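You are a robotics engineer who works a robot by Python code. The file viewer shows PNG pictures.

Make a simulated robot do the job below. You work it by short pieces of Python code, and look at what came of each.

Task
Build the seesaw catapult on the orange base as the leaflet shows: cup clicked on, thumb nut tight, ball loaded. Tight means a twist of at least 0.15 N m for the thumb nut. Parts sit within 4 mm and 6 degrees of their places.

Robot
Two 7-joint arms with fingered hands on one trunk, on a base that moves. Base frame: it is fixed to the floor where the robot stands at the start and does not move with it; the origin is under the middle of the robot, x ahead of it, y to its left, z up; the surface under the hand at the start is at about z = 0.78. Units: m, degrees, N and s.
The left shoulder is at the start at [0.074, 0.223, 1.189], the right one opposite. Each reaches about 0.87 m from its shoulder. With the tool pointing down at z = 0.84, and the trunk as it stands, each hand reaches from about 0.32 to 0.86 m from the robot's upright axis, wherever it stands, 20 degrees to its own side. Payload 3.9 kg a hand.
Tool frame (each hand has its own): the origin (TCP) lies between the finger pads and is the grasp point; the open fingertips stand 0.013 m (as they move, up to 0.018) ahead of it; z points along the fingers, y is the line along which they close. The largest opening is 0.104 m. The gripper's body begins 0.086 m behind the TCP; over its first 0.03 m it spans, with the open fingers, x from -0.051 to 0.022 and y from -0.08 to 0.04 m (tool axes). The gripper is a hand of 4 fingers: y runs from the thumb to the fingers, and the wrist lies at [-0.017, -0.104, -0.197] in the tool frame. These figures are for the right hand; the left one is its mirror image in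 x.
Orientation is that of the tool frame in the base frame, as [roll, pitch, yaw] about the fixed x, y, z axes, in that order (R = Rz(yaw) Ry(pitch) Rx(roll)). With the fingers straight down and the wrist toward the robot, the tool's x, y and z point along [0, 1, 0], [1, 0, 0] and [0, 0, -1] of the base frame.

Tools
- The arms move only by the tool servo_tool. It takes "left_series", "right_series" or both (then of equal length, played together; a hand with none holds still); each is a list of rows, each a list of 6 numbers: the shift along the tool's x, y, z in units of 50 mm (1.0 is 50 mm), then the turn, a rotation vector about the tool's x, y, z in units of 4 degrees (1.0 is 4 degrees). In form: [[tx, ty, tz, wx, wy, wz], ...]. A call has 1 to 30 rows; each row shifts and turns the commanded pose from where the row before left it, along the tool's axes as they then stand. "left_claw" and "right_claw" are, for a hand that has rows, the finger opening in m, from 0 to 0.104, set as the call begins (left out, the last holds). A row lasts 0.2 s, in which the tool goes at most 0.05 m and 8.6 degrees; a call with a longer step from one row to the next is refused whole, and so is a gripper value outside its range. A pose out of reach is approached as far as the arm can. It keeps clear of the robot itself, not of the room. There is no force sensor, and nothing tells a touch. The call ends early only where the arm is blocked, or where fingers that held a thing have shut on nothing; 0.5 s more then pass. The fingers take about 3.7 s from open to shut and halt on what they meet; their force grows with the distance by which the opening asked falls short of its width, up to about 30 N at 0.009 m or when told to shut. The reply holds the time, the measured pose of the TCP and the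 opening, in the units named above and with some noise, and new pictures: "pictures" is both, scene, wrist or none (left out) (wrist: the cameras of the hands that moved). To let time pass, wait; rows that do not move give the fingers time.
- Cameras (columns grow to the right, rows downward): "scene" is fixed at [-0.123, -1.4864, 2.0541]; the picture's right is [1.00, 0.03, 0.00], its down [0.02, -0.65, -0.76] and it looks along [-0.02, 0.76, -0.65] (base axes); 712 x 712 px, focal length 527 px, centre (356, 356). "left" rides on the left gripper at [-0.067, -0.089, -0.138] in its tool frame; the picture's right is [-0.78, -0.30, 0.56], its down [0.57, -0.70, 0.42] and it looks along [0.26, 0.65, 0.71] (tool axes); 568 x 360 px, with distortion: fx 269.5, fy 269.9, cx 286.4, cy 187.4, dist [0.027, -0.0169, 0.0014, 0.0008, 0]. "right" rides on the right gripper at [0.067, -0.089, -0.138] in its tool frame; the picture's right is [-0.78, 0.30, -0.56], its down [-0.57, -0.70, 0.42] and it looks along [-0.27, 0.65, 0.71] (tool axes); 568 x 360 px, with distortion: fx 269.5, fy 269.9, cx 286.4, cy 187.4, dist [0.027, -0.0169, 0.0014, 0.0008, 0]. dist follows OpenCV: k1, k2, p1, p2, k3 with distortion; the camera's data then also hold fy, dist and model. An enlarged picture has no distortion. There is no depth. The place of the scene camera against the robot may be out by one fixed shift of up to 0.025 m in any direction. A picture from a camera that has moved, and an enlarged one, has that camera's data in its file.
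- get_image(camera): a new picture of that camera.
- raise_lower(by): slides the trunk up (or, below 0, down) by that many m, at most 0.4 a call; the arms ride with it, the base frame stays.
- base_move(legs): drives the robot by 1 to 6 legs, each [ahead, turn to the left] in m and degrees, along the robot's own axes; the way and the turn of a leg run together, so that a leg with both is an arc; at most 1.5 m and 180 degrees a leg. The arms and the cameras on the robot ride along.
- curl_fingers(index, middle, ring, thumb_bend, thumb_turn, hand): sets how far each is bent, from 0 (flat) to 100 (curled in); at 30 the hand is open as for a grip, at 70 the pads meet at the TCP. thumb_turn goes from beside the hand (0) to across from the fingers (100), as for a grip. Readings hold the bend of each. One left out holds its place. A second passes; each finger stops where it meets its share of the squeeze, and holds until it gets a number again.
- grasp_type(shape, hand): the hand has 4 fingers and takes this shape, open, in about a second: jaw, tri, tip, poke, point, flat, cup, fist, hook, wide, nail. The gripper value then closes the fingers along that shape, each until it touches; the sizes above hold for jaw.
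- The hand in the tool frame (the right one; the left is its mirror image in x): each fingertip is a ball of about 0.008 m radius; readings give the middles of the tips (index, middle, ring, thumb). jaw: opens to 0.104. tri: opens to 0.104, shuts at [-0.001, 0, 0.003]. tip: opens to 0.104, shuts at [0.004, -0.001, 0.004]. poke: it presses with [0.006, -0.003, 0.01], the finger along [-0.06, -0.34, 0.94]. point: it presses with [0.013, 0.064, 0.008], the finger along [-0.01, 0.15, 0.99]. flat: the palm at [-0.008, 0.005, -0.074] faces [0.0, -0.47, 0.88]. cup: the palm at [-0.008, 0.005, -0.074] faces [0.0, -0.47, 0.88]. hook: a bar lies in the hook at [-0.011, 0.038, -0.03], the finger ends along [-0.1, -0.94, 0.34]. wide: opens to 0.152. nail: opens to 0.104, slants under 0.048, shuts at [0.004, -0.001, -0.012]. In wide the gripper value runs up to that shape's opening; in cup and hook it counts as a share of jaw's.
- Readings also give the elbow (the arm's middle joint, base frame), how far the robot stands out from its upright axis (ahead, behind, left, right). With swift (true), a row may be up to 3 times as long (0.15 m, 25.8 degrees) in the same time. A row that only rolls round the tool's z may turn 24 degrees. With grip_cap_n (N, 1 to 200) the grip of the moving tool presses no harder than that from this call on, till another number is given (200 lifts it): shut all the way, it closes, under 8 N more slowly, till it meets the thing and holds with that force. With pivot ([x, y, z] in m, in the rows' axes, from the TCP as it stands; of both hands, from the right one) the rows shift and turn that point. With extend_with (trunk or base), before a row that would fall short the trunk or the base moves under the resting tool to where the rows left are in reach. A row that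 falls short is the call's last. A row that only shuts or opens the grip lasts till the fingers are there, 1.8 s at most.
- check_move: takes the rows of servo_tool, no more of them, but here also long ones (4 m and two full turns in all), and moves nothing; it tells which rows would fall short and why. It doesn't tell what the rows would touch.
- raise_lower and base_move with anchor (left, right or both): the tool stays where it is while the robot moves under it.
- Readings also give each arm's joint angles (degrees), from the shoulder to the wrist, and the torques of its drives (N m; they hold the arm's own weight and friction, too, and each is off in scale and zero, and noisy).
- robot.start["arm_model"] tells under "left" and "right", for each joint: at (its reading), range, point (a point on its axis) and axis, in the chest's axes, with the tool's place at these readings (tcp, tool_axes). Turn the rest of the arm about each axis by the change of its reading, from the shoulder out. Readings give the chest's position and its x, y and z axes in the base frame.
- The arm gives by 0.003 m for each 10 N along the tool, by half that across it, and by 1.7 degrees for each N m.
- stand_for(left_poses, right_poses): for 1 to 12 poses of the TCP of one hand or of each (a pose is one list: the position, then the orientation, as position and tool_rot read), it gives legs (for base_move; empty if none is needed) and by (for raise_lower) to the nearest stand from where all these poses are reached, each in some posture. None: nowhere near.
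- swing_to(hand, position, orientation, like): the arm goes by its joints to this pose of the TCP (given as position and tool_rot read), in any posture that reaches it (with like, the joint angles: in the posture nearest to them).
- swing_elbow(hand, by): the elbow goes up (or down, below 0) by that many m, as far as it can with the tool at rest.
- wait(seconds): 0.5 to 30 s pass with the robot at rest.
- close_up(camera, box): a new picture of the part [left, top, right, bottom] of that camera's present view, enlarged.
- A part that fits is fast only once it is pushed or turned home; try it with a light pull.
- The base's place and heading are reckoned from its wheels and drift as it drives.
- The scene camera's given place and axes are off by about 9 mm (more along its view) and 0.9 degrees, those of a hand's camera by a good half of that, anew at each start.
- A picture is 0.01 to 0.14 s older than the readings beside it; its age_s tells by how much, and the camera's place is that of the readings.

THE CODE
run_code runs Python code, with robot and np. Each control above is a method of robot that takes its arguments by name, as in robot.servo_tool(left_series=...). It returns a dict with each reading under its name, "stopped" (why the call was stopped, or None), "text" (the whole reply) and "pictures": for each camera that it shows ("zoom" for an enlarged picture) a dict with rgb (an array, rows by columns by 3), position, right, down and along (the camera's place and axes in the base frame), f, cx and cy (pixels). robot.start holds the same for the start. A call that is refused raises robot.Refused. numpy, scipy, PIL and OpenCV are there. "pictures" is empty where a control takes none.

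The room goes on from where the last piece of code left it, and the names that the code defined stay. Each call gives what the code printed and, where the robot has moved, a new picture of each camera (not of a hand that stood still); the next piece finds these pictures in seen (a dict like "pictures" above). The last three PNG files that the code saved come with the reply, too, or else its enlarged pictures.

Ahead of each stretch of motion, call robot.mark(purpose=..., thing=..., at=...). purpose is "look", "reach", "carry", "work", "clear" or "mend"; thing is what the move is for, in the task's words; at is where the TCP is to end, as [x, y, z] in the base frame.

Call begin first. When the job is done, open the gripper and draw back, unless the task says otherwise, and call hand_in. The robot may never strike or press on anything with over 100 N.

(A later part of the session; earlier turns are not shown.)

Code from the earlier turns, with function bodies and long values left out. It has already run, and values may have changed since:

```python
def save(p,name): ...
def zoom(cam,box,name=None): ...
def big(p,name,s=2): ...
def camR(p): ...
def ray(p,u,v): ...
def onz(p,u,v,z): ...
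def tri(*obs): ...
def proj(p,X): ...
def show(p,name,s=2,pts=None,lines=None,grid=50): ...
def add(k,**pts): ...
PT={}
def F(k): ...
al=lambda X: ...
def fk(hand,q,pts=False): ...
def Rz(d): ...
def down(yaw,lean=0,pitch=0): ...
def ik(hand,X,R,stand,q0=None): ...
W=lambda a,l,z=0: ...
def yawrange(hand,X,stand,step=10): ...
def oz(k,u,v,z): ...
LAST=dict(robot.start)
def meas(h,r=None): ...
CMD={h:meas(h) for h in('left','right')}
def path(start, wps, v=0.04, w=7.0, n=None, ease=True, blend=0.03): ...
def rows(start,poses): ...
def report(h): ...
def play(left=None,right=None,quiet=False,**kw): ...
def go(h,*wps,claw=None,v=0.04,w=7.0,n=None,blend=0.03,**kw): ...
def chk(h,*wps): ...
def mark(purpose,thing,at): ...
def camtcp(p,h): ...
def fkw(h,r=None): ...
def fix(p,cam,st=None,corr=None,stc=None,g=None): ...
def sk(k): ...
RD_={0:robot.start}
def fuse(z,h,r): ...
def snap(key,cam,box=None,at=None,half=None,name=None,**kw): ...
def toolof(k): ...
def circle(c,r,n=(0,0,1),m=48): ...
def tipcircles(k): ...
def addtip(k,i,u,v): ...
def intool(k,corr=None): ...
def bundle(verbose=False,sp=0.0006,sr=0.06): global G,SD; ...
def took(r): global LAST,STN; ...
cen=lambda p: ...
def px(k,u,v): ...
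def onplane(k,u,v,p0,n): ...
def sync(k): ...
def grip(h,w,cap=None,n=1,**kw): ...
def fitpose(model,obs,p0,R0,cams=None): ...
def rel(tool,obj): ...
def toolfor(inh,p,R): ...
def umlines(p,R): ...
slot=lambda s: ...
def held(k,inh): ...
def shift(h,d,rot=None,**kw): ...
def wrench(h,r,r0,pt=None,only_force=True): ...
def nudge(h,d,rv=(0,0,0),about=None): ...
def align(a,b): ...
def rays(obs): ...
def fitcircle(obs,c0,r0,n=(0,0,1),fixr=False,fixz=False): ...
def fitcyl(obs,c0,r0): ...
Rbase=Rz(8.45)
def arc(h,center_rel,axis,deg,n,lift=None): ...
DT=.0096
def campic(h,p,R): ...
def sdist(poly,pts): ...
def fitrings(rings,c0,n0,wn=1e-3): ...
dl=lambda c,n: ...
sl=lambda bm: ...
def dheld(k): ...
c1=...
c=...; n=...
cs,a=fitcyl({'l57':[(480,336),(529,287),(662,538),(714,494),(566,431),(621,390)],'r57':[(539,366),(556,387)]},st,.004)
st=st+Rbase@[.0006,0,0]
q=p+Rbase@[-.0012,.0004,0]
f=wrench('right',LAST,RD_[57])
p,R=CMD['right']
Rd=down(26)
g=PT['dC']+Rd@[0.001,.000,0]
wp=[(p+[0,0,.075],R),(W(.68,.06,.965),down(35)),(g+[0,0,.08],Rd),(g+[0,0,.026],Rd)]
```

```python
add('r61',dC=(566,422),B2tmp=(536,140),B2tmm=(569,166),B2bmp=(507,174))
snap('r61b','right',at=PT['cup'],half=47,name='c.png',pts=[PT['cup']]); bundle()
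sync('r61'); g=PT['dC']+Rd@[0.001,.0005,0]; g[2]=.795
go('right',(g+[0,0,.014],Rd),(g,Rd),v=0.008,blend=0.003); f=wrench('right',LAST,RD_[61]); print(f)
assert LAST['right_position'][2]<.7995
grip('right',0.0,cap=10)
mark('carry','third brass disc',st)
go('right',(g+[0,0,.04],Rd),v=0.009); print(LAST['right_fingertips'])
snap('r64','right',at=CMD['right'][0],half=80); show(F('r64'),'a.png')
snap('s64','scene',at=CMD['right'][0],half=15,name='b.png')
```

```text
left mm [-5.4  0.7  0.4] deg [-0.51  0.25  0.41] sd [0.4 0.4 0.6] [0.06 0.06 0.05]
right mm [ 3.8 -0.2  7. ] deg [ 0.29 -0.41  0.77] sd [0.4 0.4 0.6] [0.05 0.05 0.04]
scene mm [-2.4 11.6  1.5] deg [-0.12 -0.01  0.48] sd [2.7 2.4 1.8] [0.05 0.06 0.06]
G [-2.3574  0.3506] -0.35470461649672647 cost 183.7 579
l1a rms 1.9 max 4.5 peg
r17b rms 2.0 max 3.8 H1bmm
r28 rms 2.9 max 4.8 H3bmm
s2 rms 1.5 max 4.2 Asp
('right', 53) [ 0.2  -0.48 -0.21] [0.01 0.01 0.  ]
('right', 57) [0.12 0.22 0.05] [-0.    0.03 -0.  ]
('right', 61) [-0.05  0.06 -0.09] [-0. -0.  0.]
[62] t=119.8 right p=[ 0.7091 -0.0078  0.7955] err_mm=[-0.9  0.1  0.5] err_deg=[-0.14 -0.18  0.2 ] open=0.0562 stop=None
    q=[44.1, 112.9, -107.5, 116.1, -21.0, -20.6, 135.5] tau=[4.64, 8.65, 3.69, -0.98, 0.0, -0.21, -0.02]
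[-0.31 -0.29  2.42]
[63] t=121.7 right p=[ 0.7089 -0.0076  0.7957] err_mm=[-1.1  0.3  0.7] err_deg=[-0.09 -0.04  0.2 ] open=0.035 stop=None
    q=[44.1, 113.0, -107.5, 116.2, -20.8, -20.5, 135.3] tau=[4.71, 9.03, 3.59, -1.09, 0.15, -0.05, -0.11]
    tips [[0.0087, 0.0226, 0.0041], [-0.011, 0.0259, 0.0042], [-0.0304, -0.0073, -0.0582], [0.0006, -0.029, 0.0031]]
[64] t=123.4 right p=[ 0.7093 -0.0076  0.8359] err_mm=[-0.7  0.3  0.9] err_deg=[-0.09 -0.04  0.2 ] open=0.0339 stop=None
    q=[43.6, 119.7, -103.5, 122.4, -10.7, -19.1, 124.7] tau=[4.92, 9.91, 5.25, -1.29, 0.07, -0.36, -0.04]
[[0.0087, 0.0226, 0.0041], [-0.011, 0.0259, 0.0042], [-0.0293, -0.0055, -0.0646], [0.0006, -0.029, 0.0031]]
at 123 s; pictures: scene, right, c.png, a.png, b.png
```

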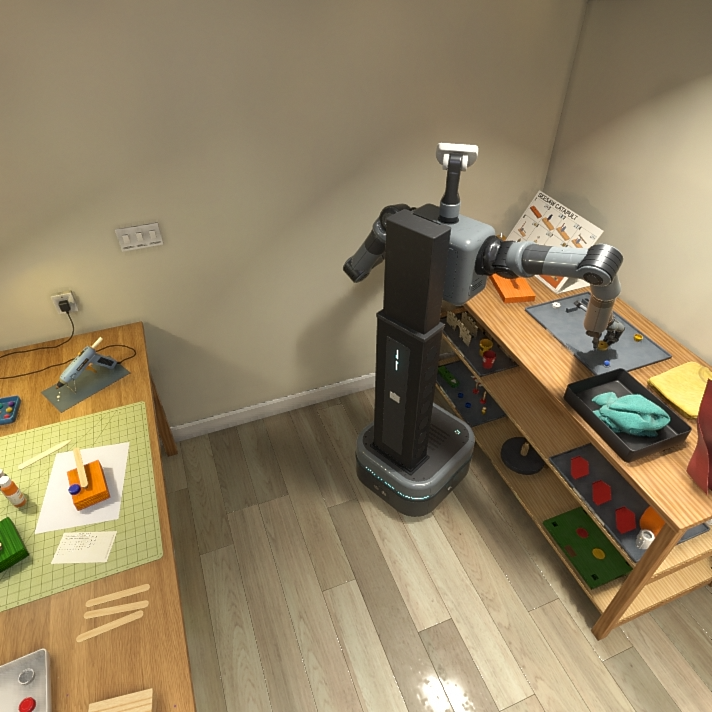

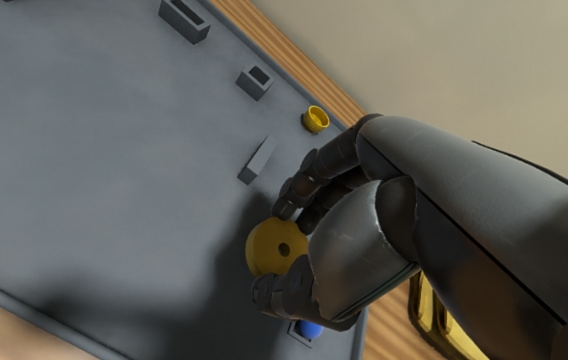

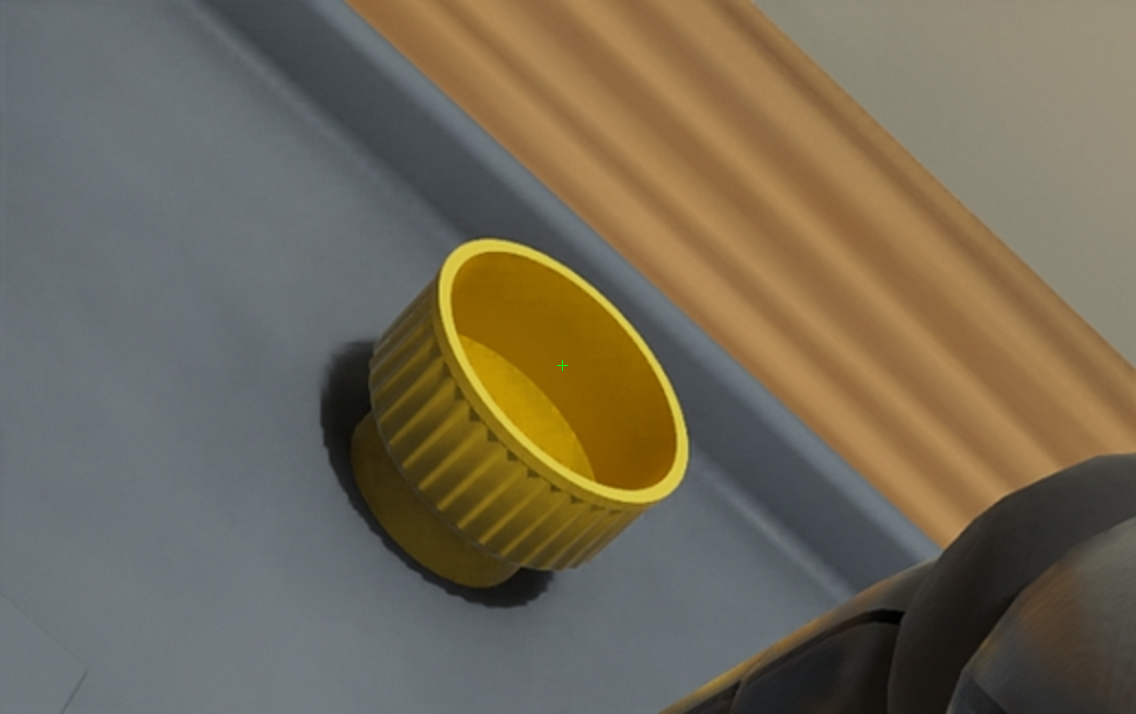

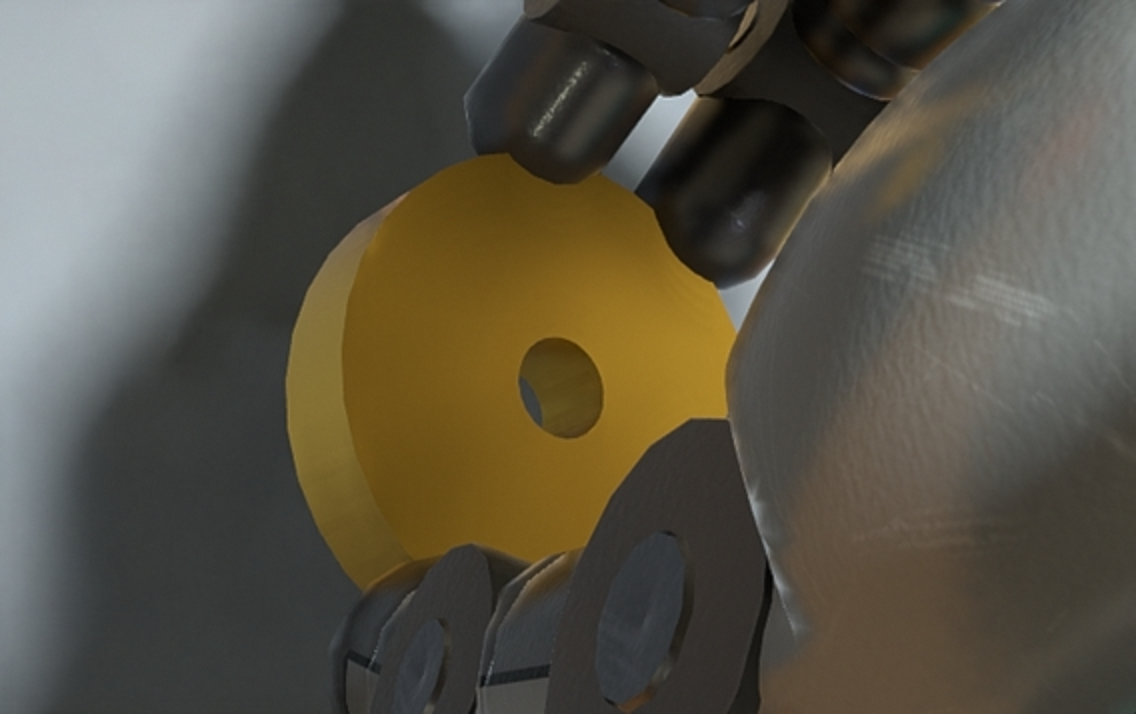

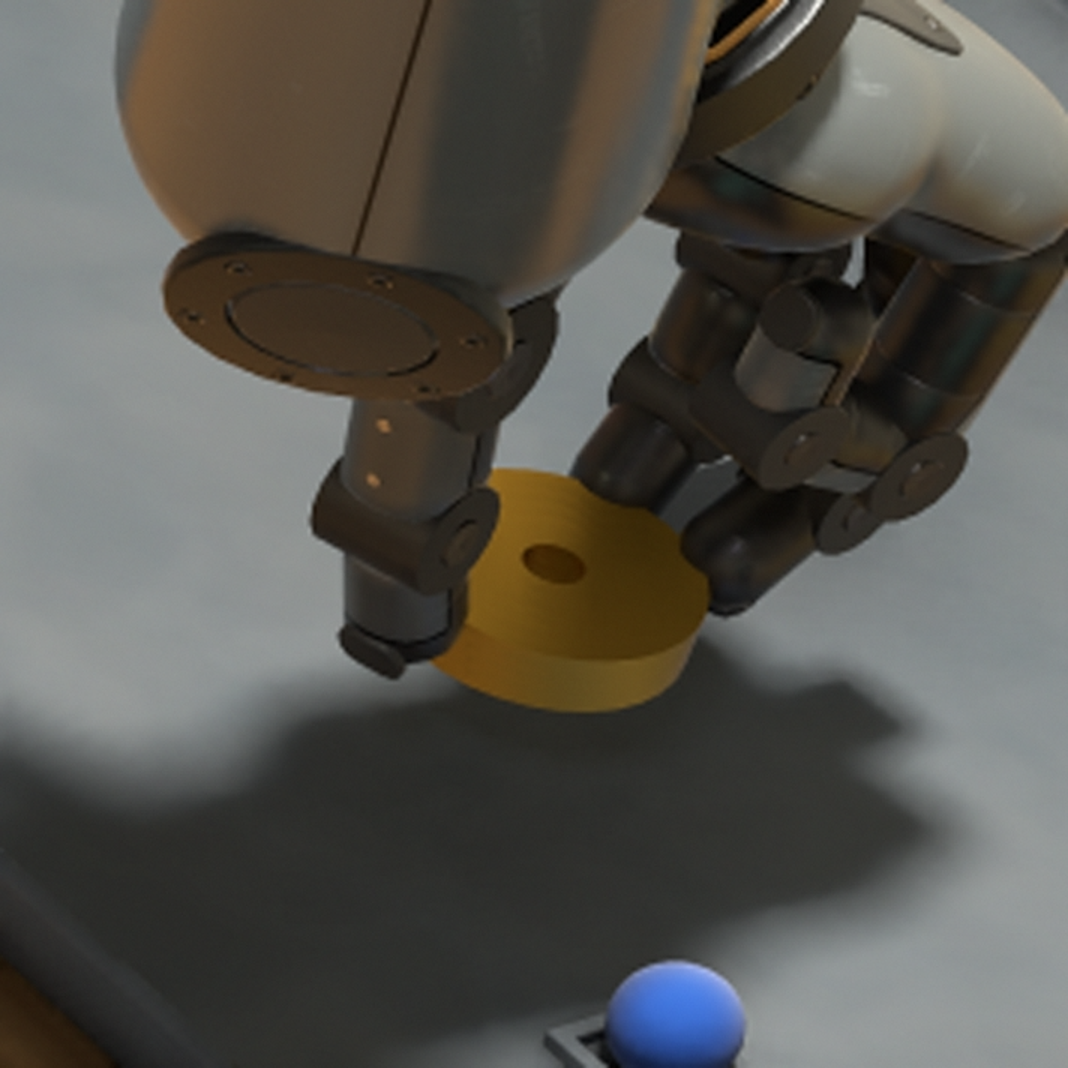

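```python
add('r61b',cup=(563,370))
snap('r64b','right',at=PT['ball'],half=47,name='c.png',pts=[PT['ball']])
p,R=toolof('r64')
c,n=fitrings([(.022,0,{'r64':[(342,360),(357,270),(408,193),(478,155),(620,183),(736,332),(357,455),(412,556)],'s64':[(505,468),(600,660),(685,640),(500,639)]}),(.0046,0,{'r64':[(518,380),(553,338),(603,394),(567,439)],'s64':[(522,560),(585,567)]}),(.022,-DT,{'r64':[(286,392),(302,303),(298,470),(358,584)],'s64':[(585,712),(480,690),(665,692)]})],*dheld('r64'),wn=.2)
dc,dn=R.T@(c-p),R.T@n; print(dc,dn)
st2=np.array([.4486,.6174,.9422])
Rt=down(45); Rt=align(Rt@dn,[0,0,1])@Rt; T=st2+[0,0,DT+.006]-Rt@dc
sync('r64')
wp=[(W(.66,-.2,.92),down(30)),(W(.66,.12,.995),Rt),(T+[0,0,.035],Rt),(T,Rt)]
chk('right',*wp)
go('right',*wp,v=0.035,blend=0.02)
snap('r65','right',at=CMD['right'][0]-[0,0,.05],half=150); show(F('r65'),'a.png',pts=[PT[k] for k in('Opp','Omp','V1bmp','V1tpp')])
snap('l65','left',at=st-[0,0,.012],half=48); show(F('l65'),'b.png')
c,n=dheld('r65'); print(Rbase.T@(c-n*DT-st2)*1000)
```

```text
rings [ 0.7108 -0.0096  0.8307] n [-0.001  -0.022   0.9998] res [-0.13 -0.07  0.    0.16  0.18  0.09 -0.1  -0.1   0.23 -0.24 -0.11 -0.17 -0.1  -0.2   0.    0.05 -0.05 -0.13  0.23  0.21  0.11  0.14  0.29  0.23  0.34]
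[-0.0024 -0.0004  0.0054] [-0.0201 -0.0111 -0.9997]
every row is in reach
right fingertips at the last pose, as now bent (base frame): [[0.456, 0.641, 0.959], [0.472, 0.629, 0.959], [0.464, 0.595, 1.028], [0.426, 0.598, 0.96]]
[65] t=128.5 right p=[0.4464 0.6192 0.9638] err_mm=[-0.8 -0.2  0.7] err_deg=[ 0.34 -0.27 -0.1 ] open=0.0344 stop=None
    q=[84.7, 14.7, -79.4, 68.9, 50.0, -74.6, 81.0] tau=[19.43, 4.91, 7.72, -0.47, -1.37, 0.36, 0.03]
[0.0028 0.5119 6.0108]
at 128 s; pictures: scene, right, c.png, a.png, b.png
```

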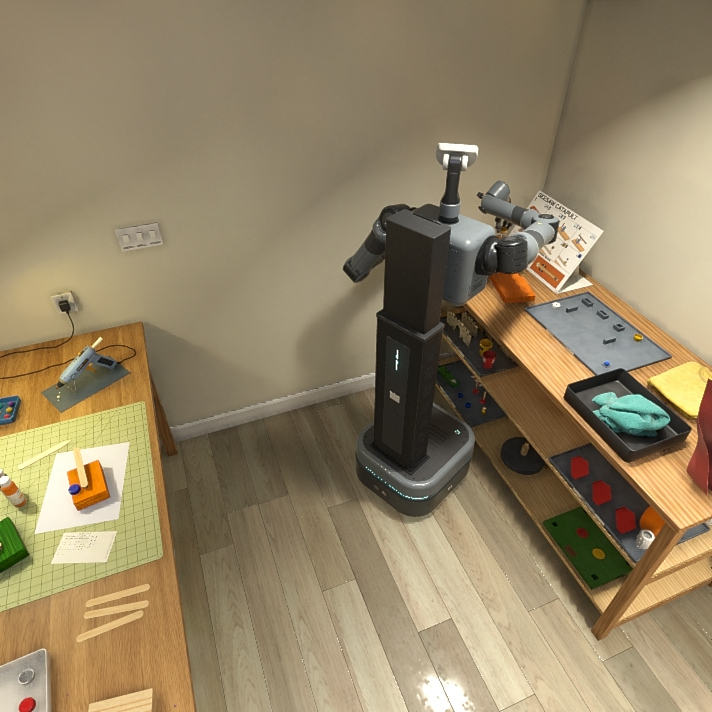

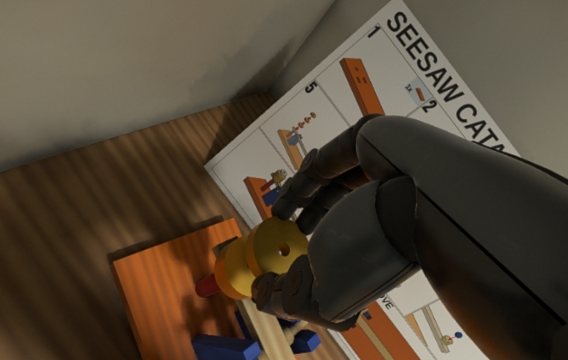

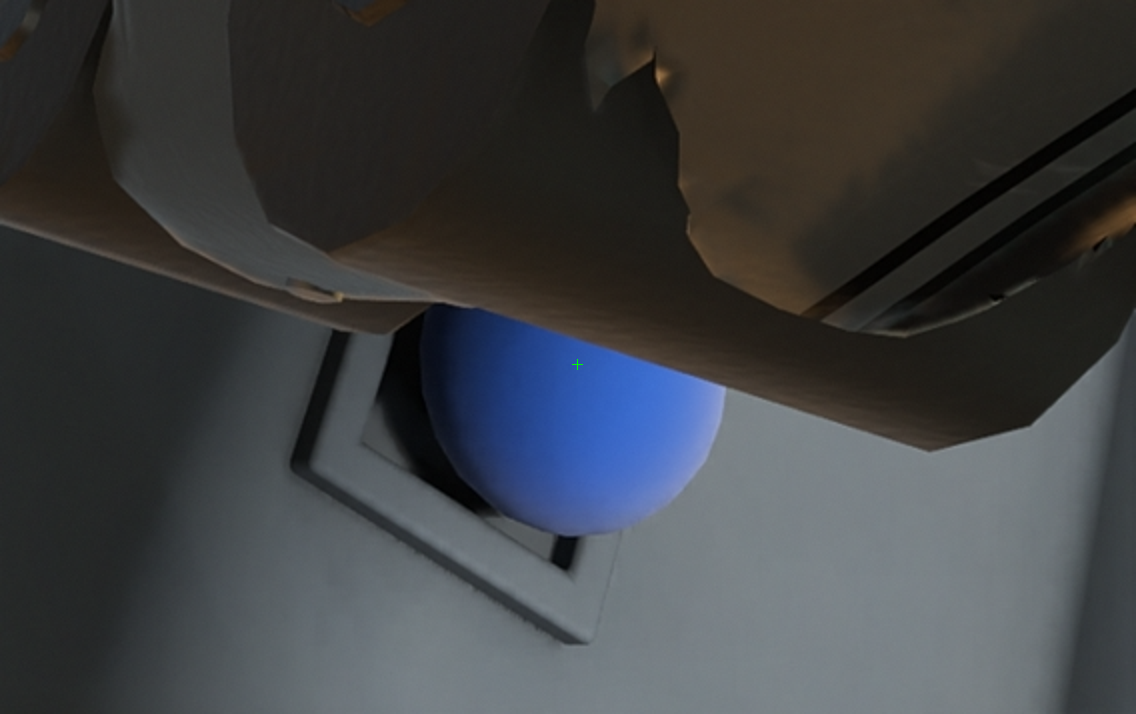

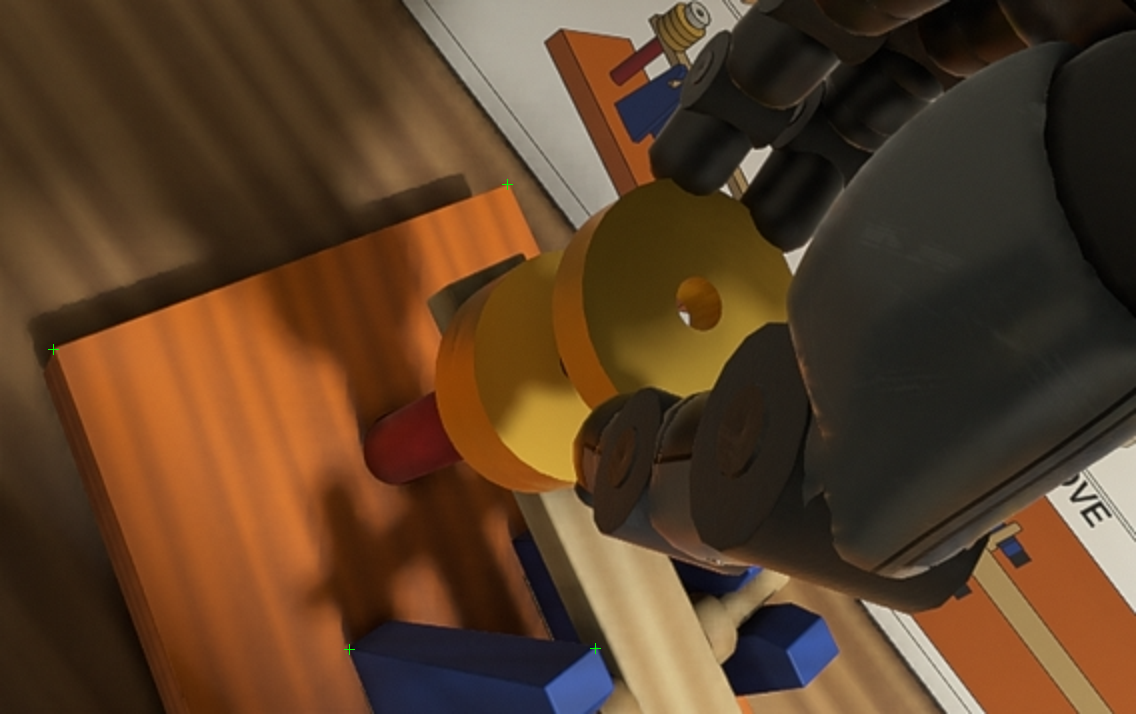

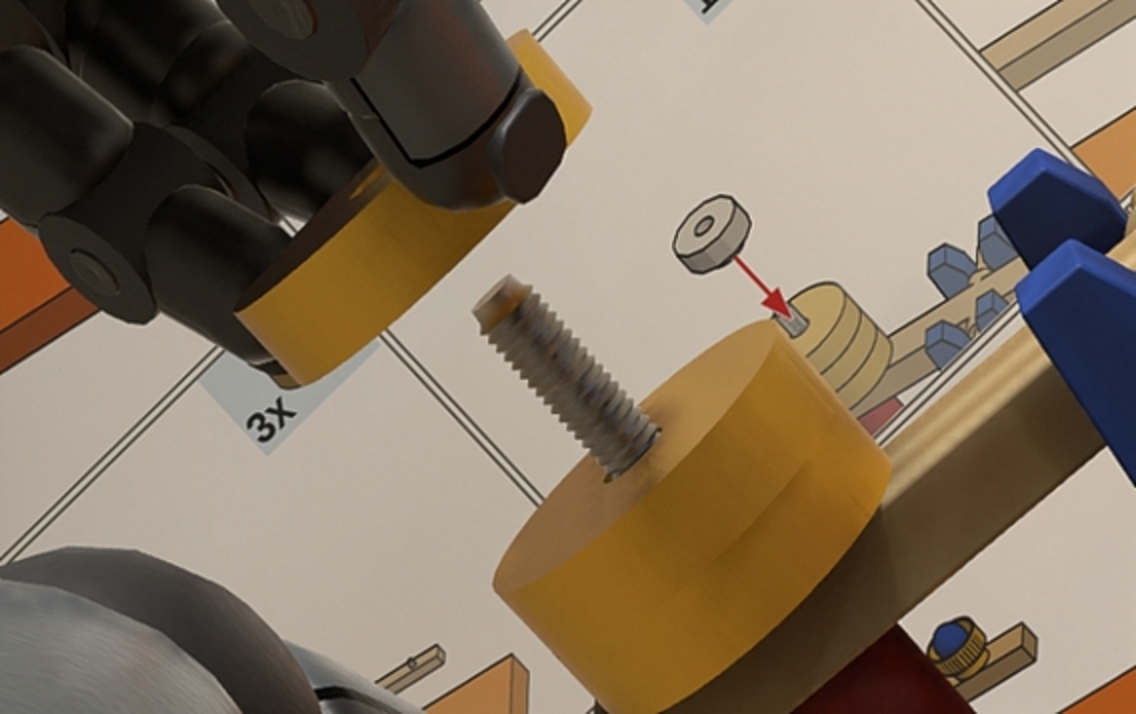

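```python
add('r65',Opp=(508,184),Omp=(52,349),V1bmp=(349,650),V1tpp=(595,646),V2tpm=(839,652)); add('l65',V2tpp=(986,193),V1tpp=(1013,291)); bundle()
c1,n1=fitrings([(.022,0,{'l65':[(492,584),(541,506),(642,403),(720,340),(768,319),(530,586),(640,505),(745,392)],'r65':[(473,355),(496,290),(555,252),(490,425),(545,475)]}),(.022,-2*DT,{'l65':[(665,710),(740,659),(830,570),(892,470)],'r65':[(435,380),(458,452),(520,491)]})],c1+[0,0,DT],[0,0,1],wn=.3)
c,n=fitrings([(.022,0,{'l65':[(235,314),(270,289),(340,232),(390,184),(522,30)],'r65':[(581,295),(601,222),(665,180),(735,199),(785,258),(594,352),(616,392)]}),(.0046,0,{'r65':[(676,300),(695,277),(722,307),(702,331)],'l65':[(348,199)]}),(.022,-DT,{'l65':[(303,387),(380,334),(460,261),(512,209),(592,109)],'r65':[(552,305),(563,365),(590,405)]})],*dheld('r65'))
st=onplane('l65',491,294,c1,Rbase[:,0]); d=Rbase.T@(c-n*DT-st); print(st,d*1000)
assert np.abs(d[:2]).max()<.003
p,R=toolof('r65'); dc,dn=R.T@(c-p),R.T@n
mark('work','third brass disc onto the stud',CMD['right'][0]-[0,0,.028])
p,R=CMD['right']; q=p-Rbase@[d[0],d[1],0]
play(right=[(q-[0,0,.001],R),(q-[0,0,.004],R),(q-[0,0,.007],R),(q-[0,0,.0105],R)]); print(wrench('right',LAST,RD_[65]))
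snap('r66b','right',at=CMD['right'][0]-[0,0,.02],half=50); show(F('r66b'),'a.png',lines=[circle(st,.003),dl(*dheld('r66b'))[1]])
snap('l66','left',at=st-[0,0,.012],half=48,name='b.png')
```

```text
left mm [-5.4  0.7  0.4] deg [-0.51  0.25  0.4 ] sd [0.4 0.4 0.6] [0.06 0.06 0.05]
right mm [ 3.8 -0.2  6.9] deg [ 0.31 -0.4   0.77] sd [0.4 0.4 0.6] [0.05 0.05 0.04]
scene mm [-2.8 11.3  1.2] deg [-0.12 -0.    0.49] sd [2.6 2.4 1.7] [0.05 0.06 0.06]
G [-2.4318  0.4745] -0.36363847003037725 cost 187.8 595
l1a rms 1.9 max 4.5 peg
r17b rms 2.0 max 3.8 H1bmm
r28 rms 2.9 max 4.7 H3bmm
s2 rms 1.5 max 4.2 Asp
('right', 57) [0.09 0.16 0.08] [-0.    0.02 -0.01]
('right', 61) [-0.04  0.05 -0.33] [ 0.02  0.   -0.01]
('right', 65) [-0.01  0.31  0.12] [0.01 0.01 0.03]
rings [0.4469 0.6173 0.9187] n [-0.0121 -0.0048  0.9999] res [ 0.19 -0.1  -0.15  0.14  0.18 -0.24 -0.23 -0.27  0.11 -0.26 -0.2   0.18  0.03  0.34  0.33  0.15  0.13  0.09 -0.05 -0.49]
rings [0.4477 0.6176 0.9587] n [ 0.0015 -0.0124  0.9999] res [-0.1  -0.32 -0.1  -0.21  0.19  0.1  -0.22 -0.17 -0.08 -0.08 -0.06  0.02  0.03  0.01 -0.03 -0.22  0.16  0.28  0.28  0.18  0.15  0.18  0.19  0.18 -0.4 ]
[0.4469 0.617  0.942 ] [0.8772 0.6008 7.1089]
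[66] t=130.0 right p=[0.4447 0.6183 0.9527] err_mm=[-1.7 -0.4  0.1] err_deg=[ 0.34 -0.27  0.  ] open=0.0344 stop=None
    q=[83.8, 14.5, -79.9, 69.0, 49.1, -74.0, 81.6] tau=[19.45, 4.49, 8.01, -0.5, -1.33, 0.26, 0.02]
[ 0.27  0.8  -0.5 ]
at 130 s; pictures: scene, right, a.png, b.png
```

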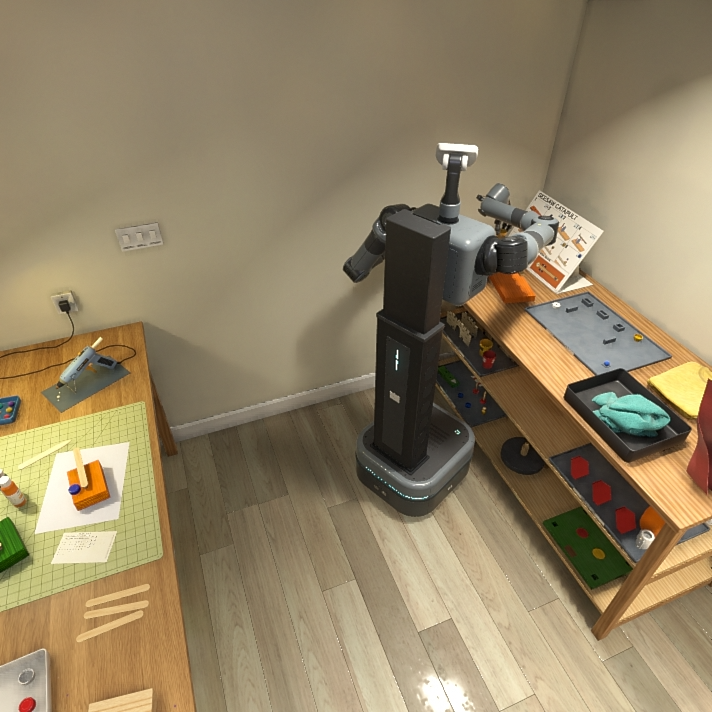

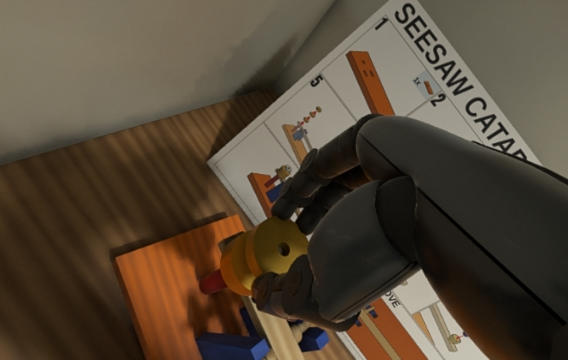

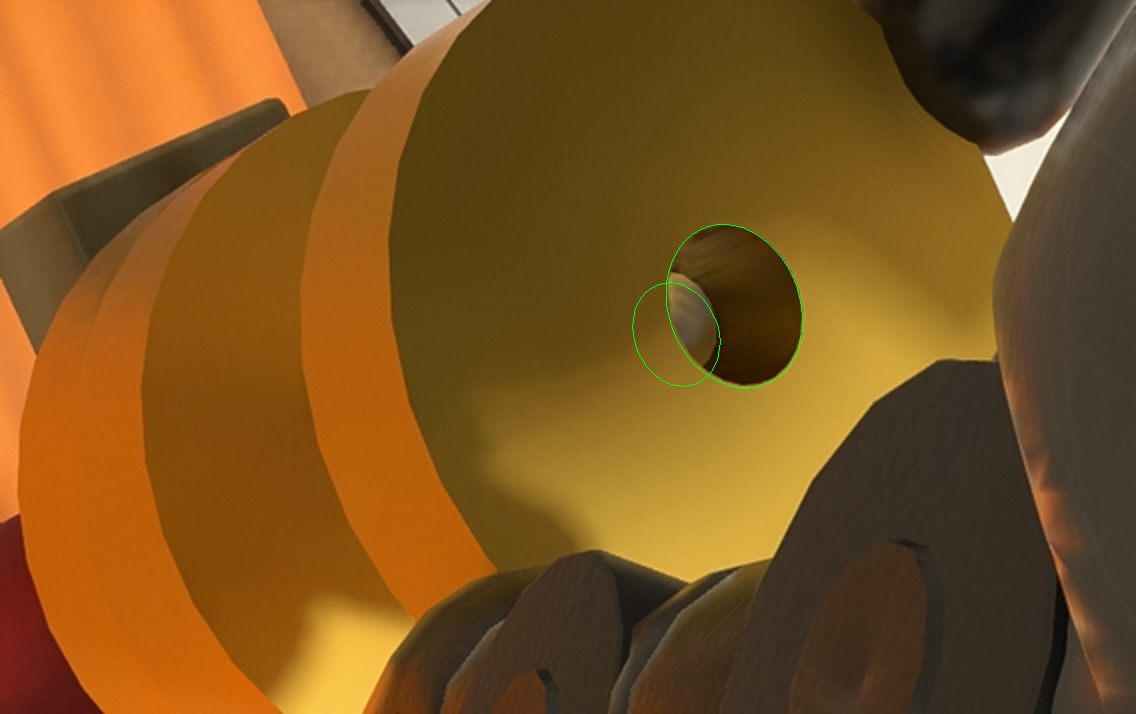

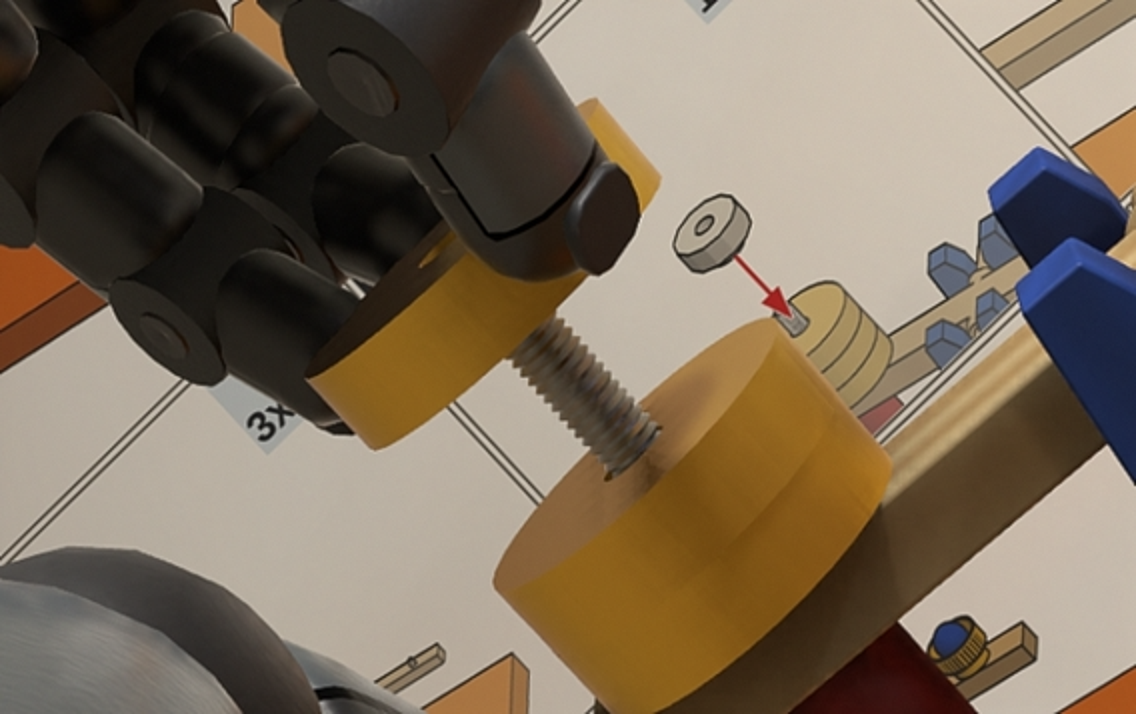

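```python
shift('right',[.2,0,-18.3],n=5); f=wrench('right',LAST,RD_[65]); print(f)
p,R=CMD['right']; mark('clear','third brass disc',p+[0,0,.05])
grip('right',0.054); print([l for l in LAST['text'].split('\n') if 'allow' in l or 'elbow' in l or 'chest p' in l])
snap('l68','left',at=st-[0,0,.012],half=48,name='b.png')
snap('r68','right',at=CMD['right'][0]-[0,0,.04],half=150); show(F('r68'),'a.png',pts=[PT[k] for k in('Opp','Omp','V1bmp','V1tpp')],lines=[circle(st,.003)])
NC=np.array([oz('r43b',*uv,PT['nut'][2]) for uv in[(102,373),(137,337),(200,321),(267,328),(326,355),(364,395),(370,438),(346,475),(291,497),(220,494),(154,468),(107,424)]]); e=NC-NC.mean(0)
print(NC.mean(0),PT['nut'],np.linalg.norm(e,axis=1).mean(),np.degrees(np.arctan2(e[:,1],e[:,0]))%30)
print('knurl bottom',onplane('r43b',221,534,NC[9],np.r_[(NC[9]-F('r43b')['position'])[:2],0]))
q=p+[0,0,.015]
for y in(170,-20): print(y); chk('right',(q,down(45)),(q,down(y)))
```

```text
[67] t=131.3 right p=[0.4456 0.6199 0.9357] err_mm=[-1.   1.2  1.4] err_deg=[ 0.27 -0.2   0.  ] open=0.0348 stop=None
    q=[82.3, 13.4, -80.9, 67.6, 47.8, -72.6, 82.1] tau=[19.67, 3.78, 7.89, -0.26, -1.35, 0.35, 0.01]
[ 0.77  0.76 -0.8 ]
[68] t=132.7 right p=[0.446  0.6196 0.9343] err_mm=[-0.6  0.9 -0. ] err_deg=[ 0.34 -0.27  0.  ] open=0.0536 stop=None
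    q=[82.3, 13.6, -80.8, 67.9, 47.8, -72.7, 82.2] tau=[18.96, 3.4, 7.44, -0.39, -1.08, 0.22, -0.01]
    tips [[0.0105, 0.035, 0.0045], [-0.0107, 0.0334, 0.0033], [-0.0299, -0.0071, -0.0547], [0.0001, -0.0366, 0.0037]]
['left_elbow: [-0.1814, 0.3061, 0.9451]', 'right_elbow: [0.4733, 0.1994, 1.162]', "right joints allow a turn about the tool's z of: [40.0, -90.0]", 'chest position: [0.0886, 0.0403, 1.1882]']
[0.6322 0.2816 0.7979] [0.6321 0.2818 0.7979] 0.015040236787386536 [24.0188 24.8534 24.0625 24.7974 24.9178 24.3985 24.2965 24.7112 24.4845 24.8565 25.6779 25.3369]
knurl bottom [0.6235 0.2694 0.7881]
170
right hand would fall short: row 12, 13, 14, 15 (row 12: the arm is stretched; short by 0.001 m and 9.0 degrees; no clear posture reaches the last pose from here; it does with the base 0.2 m ahead and 0.0 to the left; with extend_with the robot looks for a place from which the rows are in reach)
right fingertips at the last pose, as now bent (base frame): [[0.409, 0.615, 0.946], [0.414, 0.635, 0.946], [0.458, 0.647, 1.005], [0.481, 0.612, 0.947]]
-20
right hand would fall short: row 7, 8, 9 (row 7: the arm would meet the robot's body; short by 0.0 m and 9.0 degrees; no clear posture reaches the last pose from here; it does with the base 0.2 m ahead and 0.0 to the left; it does with the tool turned by [27.0, 13.0, 0.0] degrees about the base axes; with extend_with the robot looks for a place from which the rows are in reach)
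right fingertips at the last pose, as now bent (base frame): [[0.482, 0.616, 0.946], [0.474, 0.596, 0.946], [0.429, 0.592, 1.005], [0.412, 0.631, 0.947]]
at 133 s; pictures: scene, right, b.png, a.png
```

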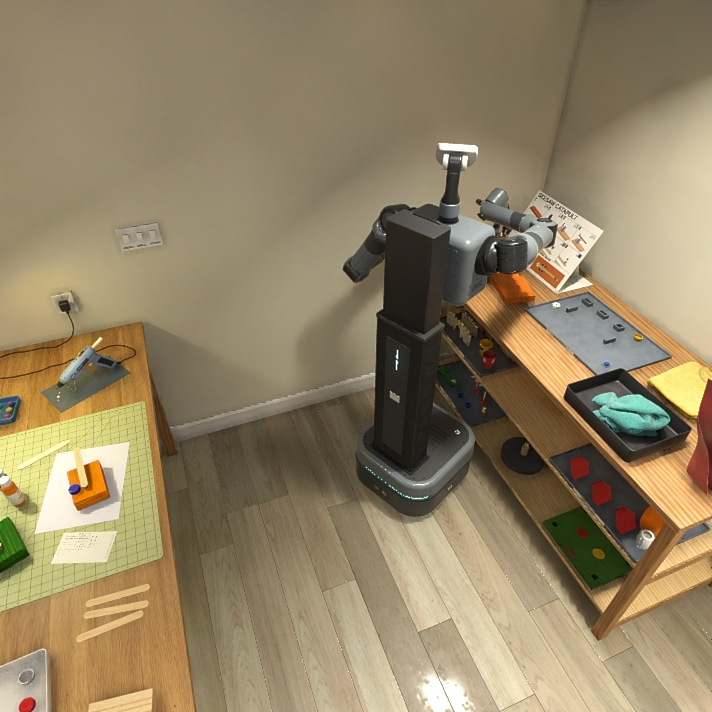

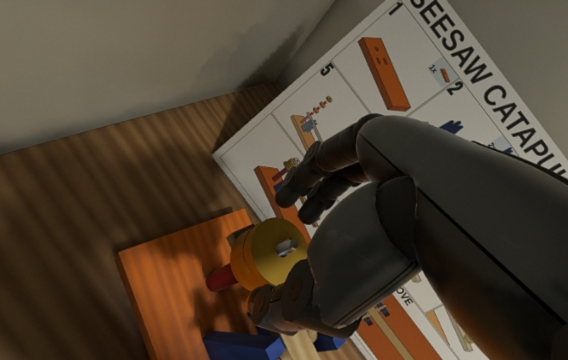

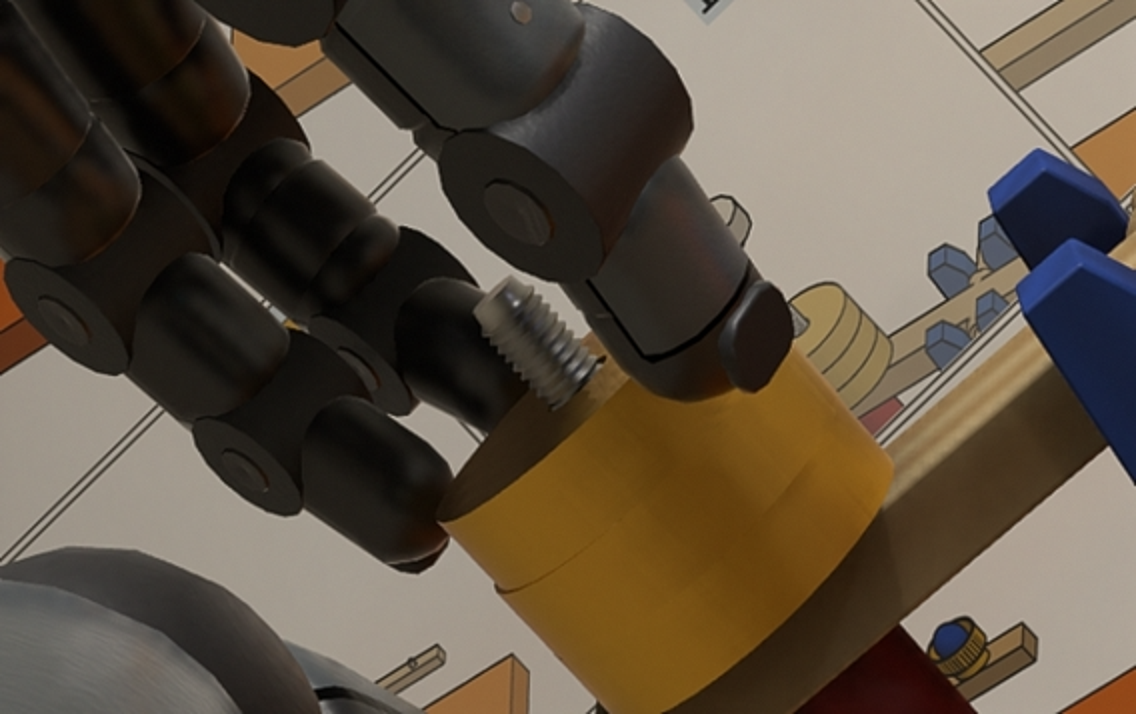

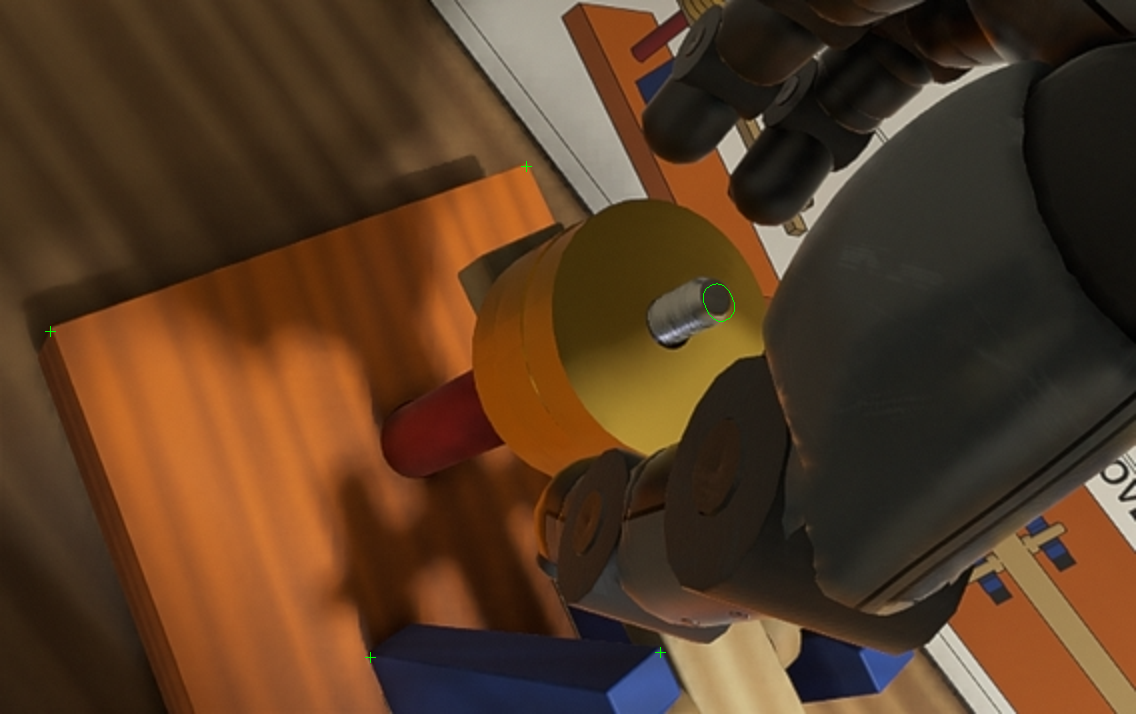

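```python
add('r68',Opp=(526,165),Omp=(49,331),V1bmp=(369,657),V1tpp=(660,650),stud2=(715,298)); add('l68',V2tpp=(986,193),V1tpp=(1013,291),stud2=(491,294)); add('r64b',ball=(573,372)); bundle(); print(PT['stud2'])
sync('r68'); p,R=CMD['right']
Rd=down(69.7); g=PT['nut']+Rd@[0.001,.001,0]; g[2]=.7975
mark('reach','thumb nut',g)
go('right',(p+[0,0,.06],R),(W(.68,.10,.965),down(62)),(g+[0,0,.09],Rd),(g+[0,0,.028],Rd),blend=0.025,claw=0.044)
snap('r69','right',at=PT['nut'],half=170,name='a.png',pts=[PT[n] for n in('nut','H1bmm','H1bmp','B1tmm','B1tmp','Opm','Omm')])
print(toolof('r69')[0]-CMD['right'][0],LAST['right_fingertips'])
```

```text
left mm [-5.4  0.6  0.3] deg [-0.51  0.25  0.4 ] sd [0.4 0.4 0.6] [0.06 0.06 0.05]
right mm [ 3.8 -0.2  6.9] deg [ 0.31 -0.4   0.77] sd [0.4 0.3 0.6] [0.05 0.05 0.04]
scene mm [-2.8 11.3  1.2] deg [-0.12 -0.    0.49] sd [2.6 2.4 1.7] [0.05 0.06 0.05]
G [-2.4343  0.5026] -0.3653170080341836 cost 192.2 610
l1a rms 1.9 max 4.5 peg
r17b rms 2.0 max 3.8 H1bmm
r28 rms 2.9 max 4.7 H3bmm
s2 rms 1.5 max 4.2 Asp
('right', 64) [ 0.25 -0.23  0.09] [ 0.  0. -0.]
('right', 65) [-0.04  0.29  0.14] [0.01 0.01 0.03]
('right', 68) [0.23 0.33 0.05] [-0.    0.    0.01]
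[0.4468 0.6173 0.942 ]
[69] t=136.8 right p=[0.6327 0.2818 0.8253] err_mm=[ 1.1 -1.3 -0.2] err_deg=[-0.32  0.01  0.1 ] open=0.0435 stop=None
    q=[44.8, 80.8, -76.6, 117.2, 37.5, -32.6, 53.2] tau=[12.5, 6.88, 7.83, 0.71, -0.65, 0.62, -0.09]
[ 0.0008  0.     -0.0004] [[0.0086, 0.0287, 0.004], [-0.0107, 0.0305, 0.0036], [-0.0303, -0.0072, -0.0542], [0.0005, -0.0305, 0.0033]]
at 137 s; pictures: scene, right, a.png
```

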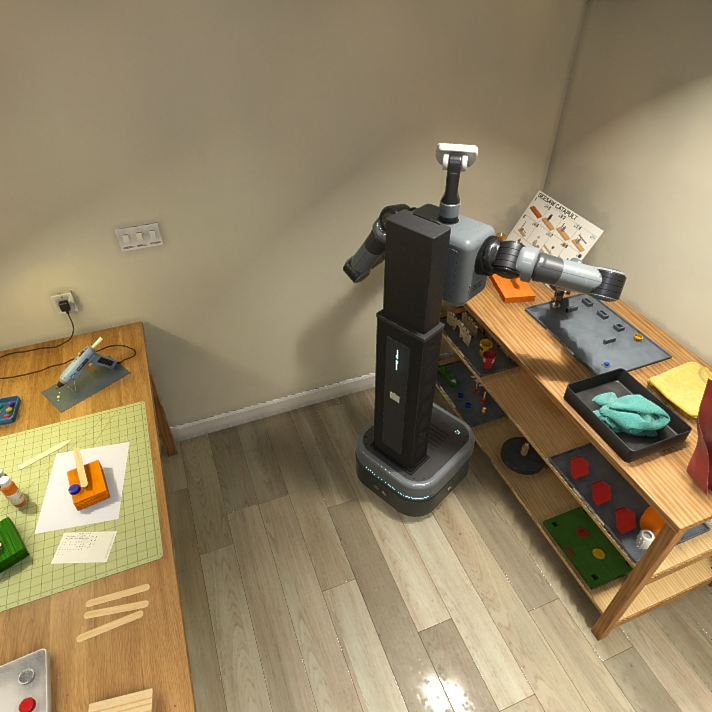

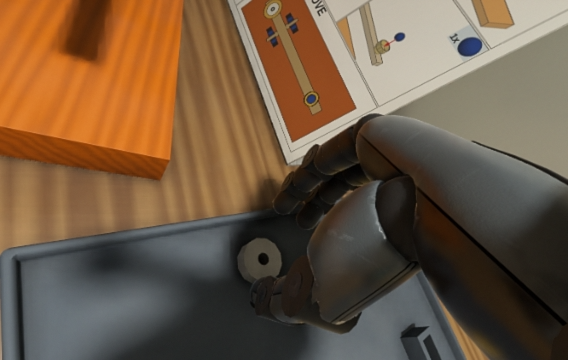

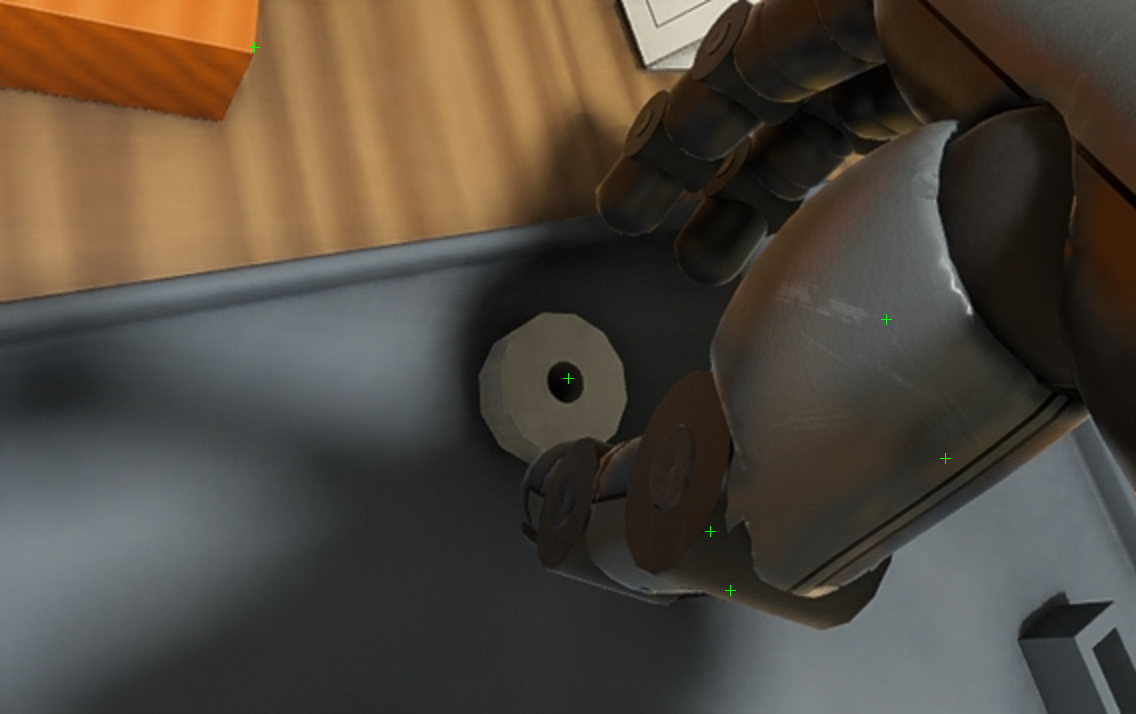

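```python
add('r69',nut=(565,382),Opm=(254,51),H2bmp=(1018,638)); bundle()
sync('r69'); g=PT['nut']+Rd@[0.0008,.0015,0]; g[2]=.7975
go('right',(g+[0,0,.014],Rd),(g,Rd),v=0.009,blend=0.003); print(wrench('right',LAST,RD_[69]))
assert LAST['right_position'][2]<.8005
grip('right',0.0,cap=12)
mark('carry','thumb nut',PT['stud2']+[0,0,.015])
go('right',(g+[0,0,.04],Rd),v=0.012); print(LAST['right_fingertips'])
snap('r72','right',at=CMD['right'][0],half=60); show(F('r72'),'a.png')
snap('s72','scene',at=CMD['right'][0],half=15,name='b.png')
```

```text
left mm [-5.4  0.6  0.4] deg [-0.51  0.25  0.4 ] sd [0.4 0.4 0.6] [0.06 0.06 0.05]
right mm [ 3.8 -0.2  6.9] deg [ 0.31 -0.39  0.78] sd [0.3 0.3 0.6] [0.05 0.05 0.04]
scene mm [-3.4 11.4  1. ] deg [-0.12  0.01  0.5 ] sd [2.5 2.3 1.7] [0.05 0.06 0.05]
G [-2.4785  0.5622] -0.3722188996825105 cost 193.9 616
l1a rms 1.9 max 4.5 peg
r17b rms 2.0 max 3.9 H1bmm
r28 rms 2.9 max 4.7 H3bmm
s2 rms 1.5 max 4.2 Asp
('right', 65) [-0.05  0.29  0.15] [0.01 0.01 0.03]
('right', 68) [0.23 0.43 0.12] [0.01 0.   0.03]
('right', 69) [ 0.34 -0.5  -0.38] [0.   0.02 0.01]
[70] t=138.3 right p=[0.6321 0.2845 0.8053] err_mm=[0.2 1.1 7.8] err_deg=[ 1.16 -0.32  0.1 ] open=0.0434 stop=None
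    q=[41.0, 78.3, -75.5, 114.1, 32.0, -30.0, 55.6] tau=[5.75, 5.38, 2.15, 1.21, 0.22, -0.14, -0.18]
[3.06 3.25 8.82]
Traceback (most recent call last):
  File "code84", line 5, in <module>
    assert LAST['right_position'][2]<.8005
           ^^^^^^^^^^^^^^^^^^^^^^^^^^^^^^^
AssertionError
at 138 s; pictures: scene, right
```

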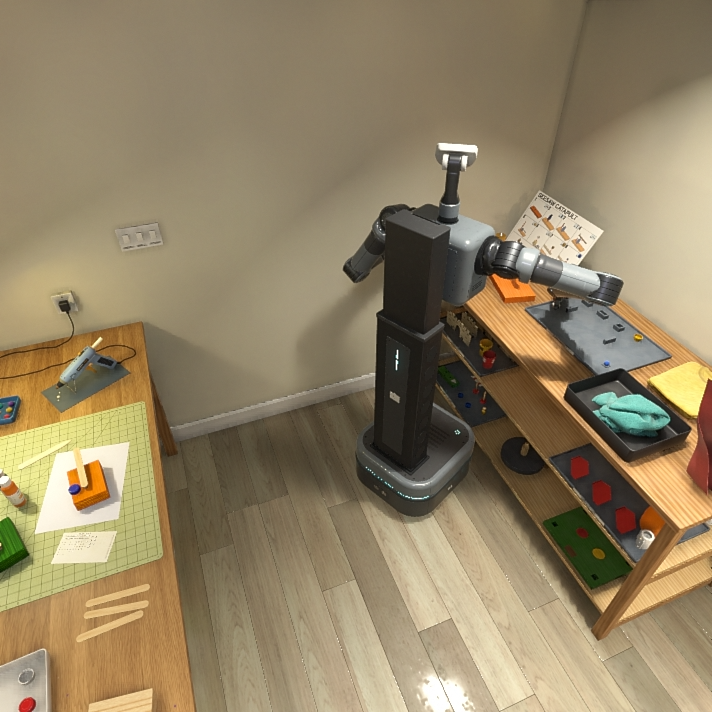

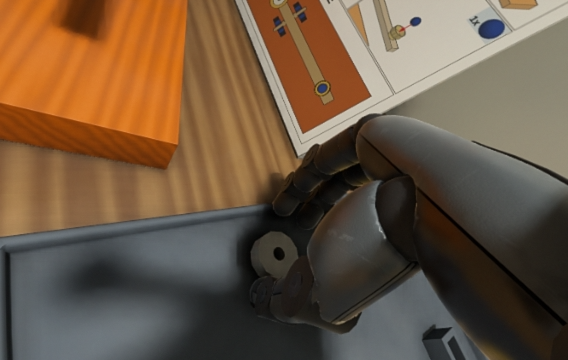

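```python
snap('r70','right',at=PT['nut']+[0,.015,0],half=100); show(F('r70'),'a.png',pts=[PT['nut']])
snap('s70','scene',at=CMD['right'][0],half=15,name='b.png')
p,R=toolof('r70'); print([al(p+R@t) for t in np.array(LAST['right_fingertips'])], al(PT['nut']))
for uv,z in(((300,262),.792),((300,280),.793),((300,302),.7834)): print(al(oz('r69',*uv,z)))
```

```text
[array([0.7055, 0.0375, 0.8036]), array([0.7218, 0.0255, 0.8027]), array([ 0.7092, -0.0164,  0.8596]), array([ 0.6716, -0.0109,  0.8017])] [0.692  0.0075 0.7979]
[0.647  0.0435 0.792 ]
[0.646  0.0397 0.793 ]
[0.6482 0.038  0.7834]
at 138 s; pictures: a.png, b.png
```

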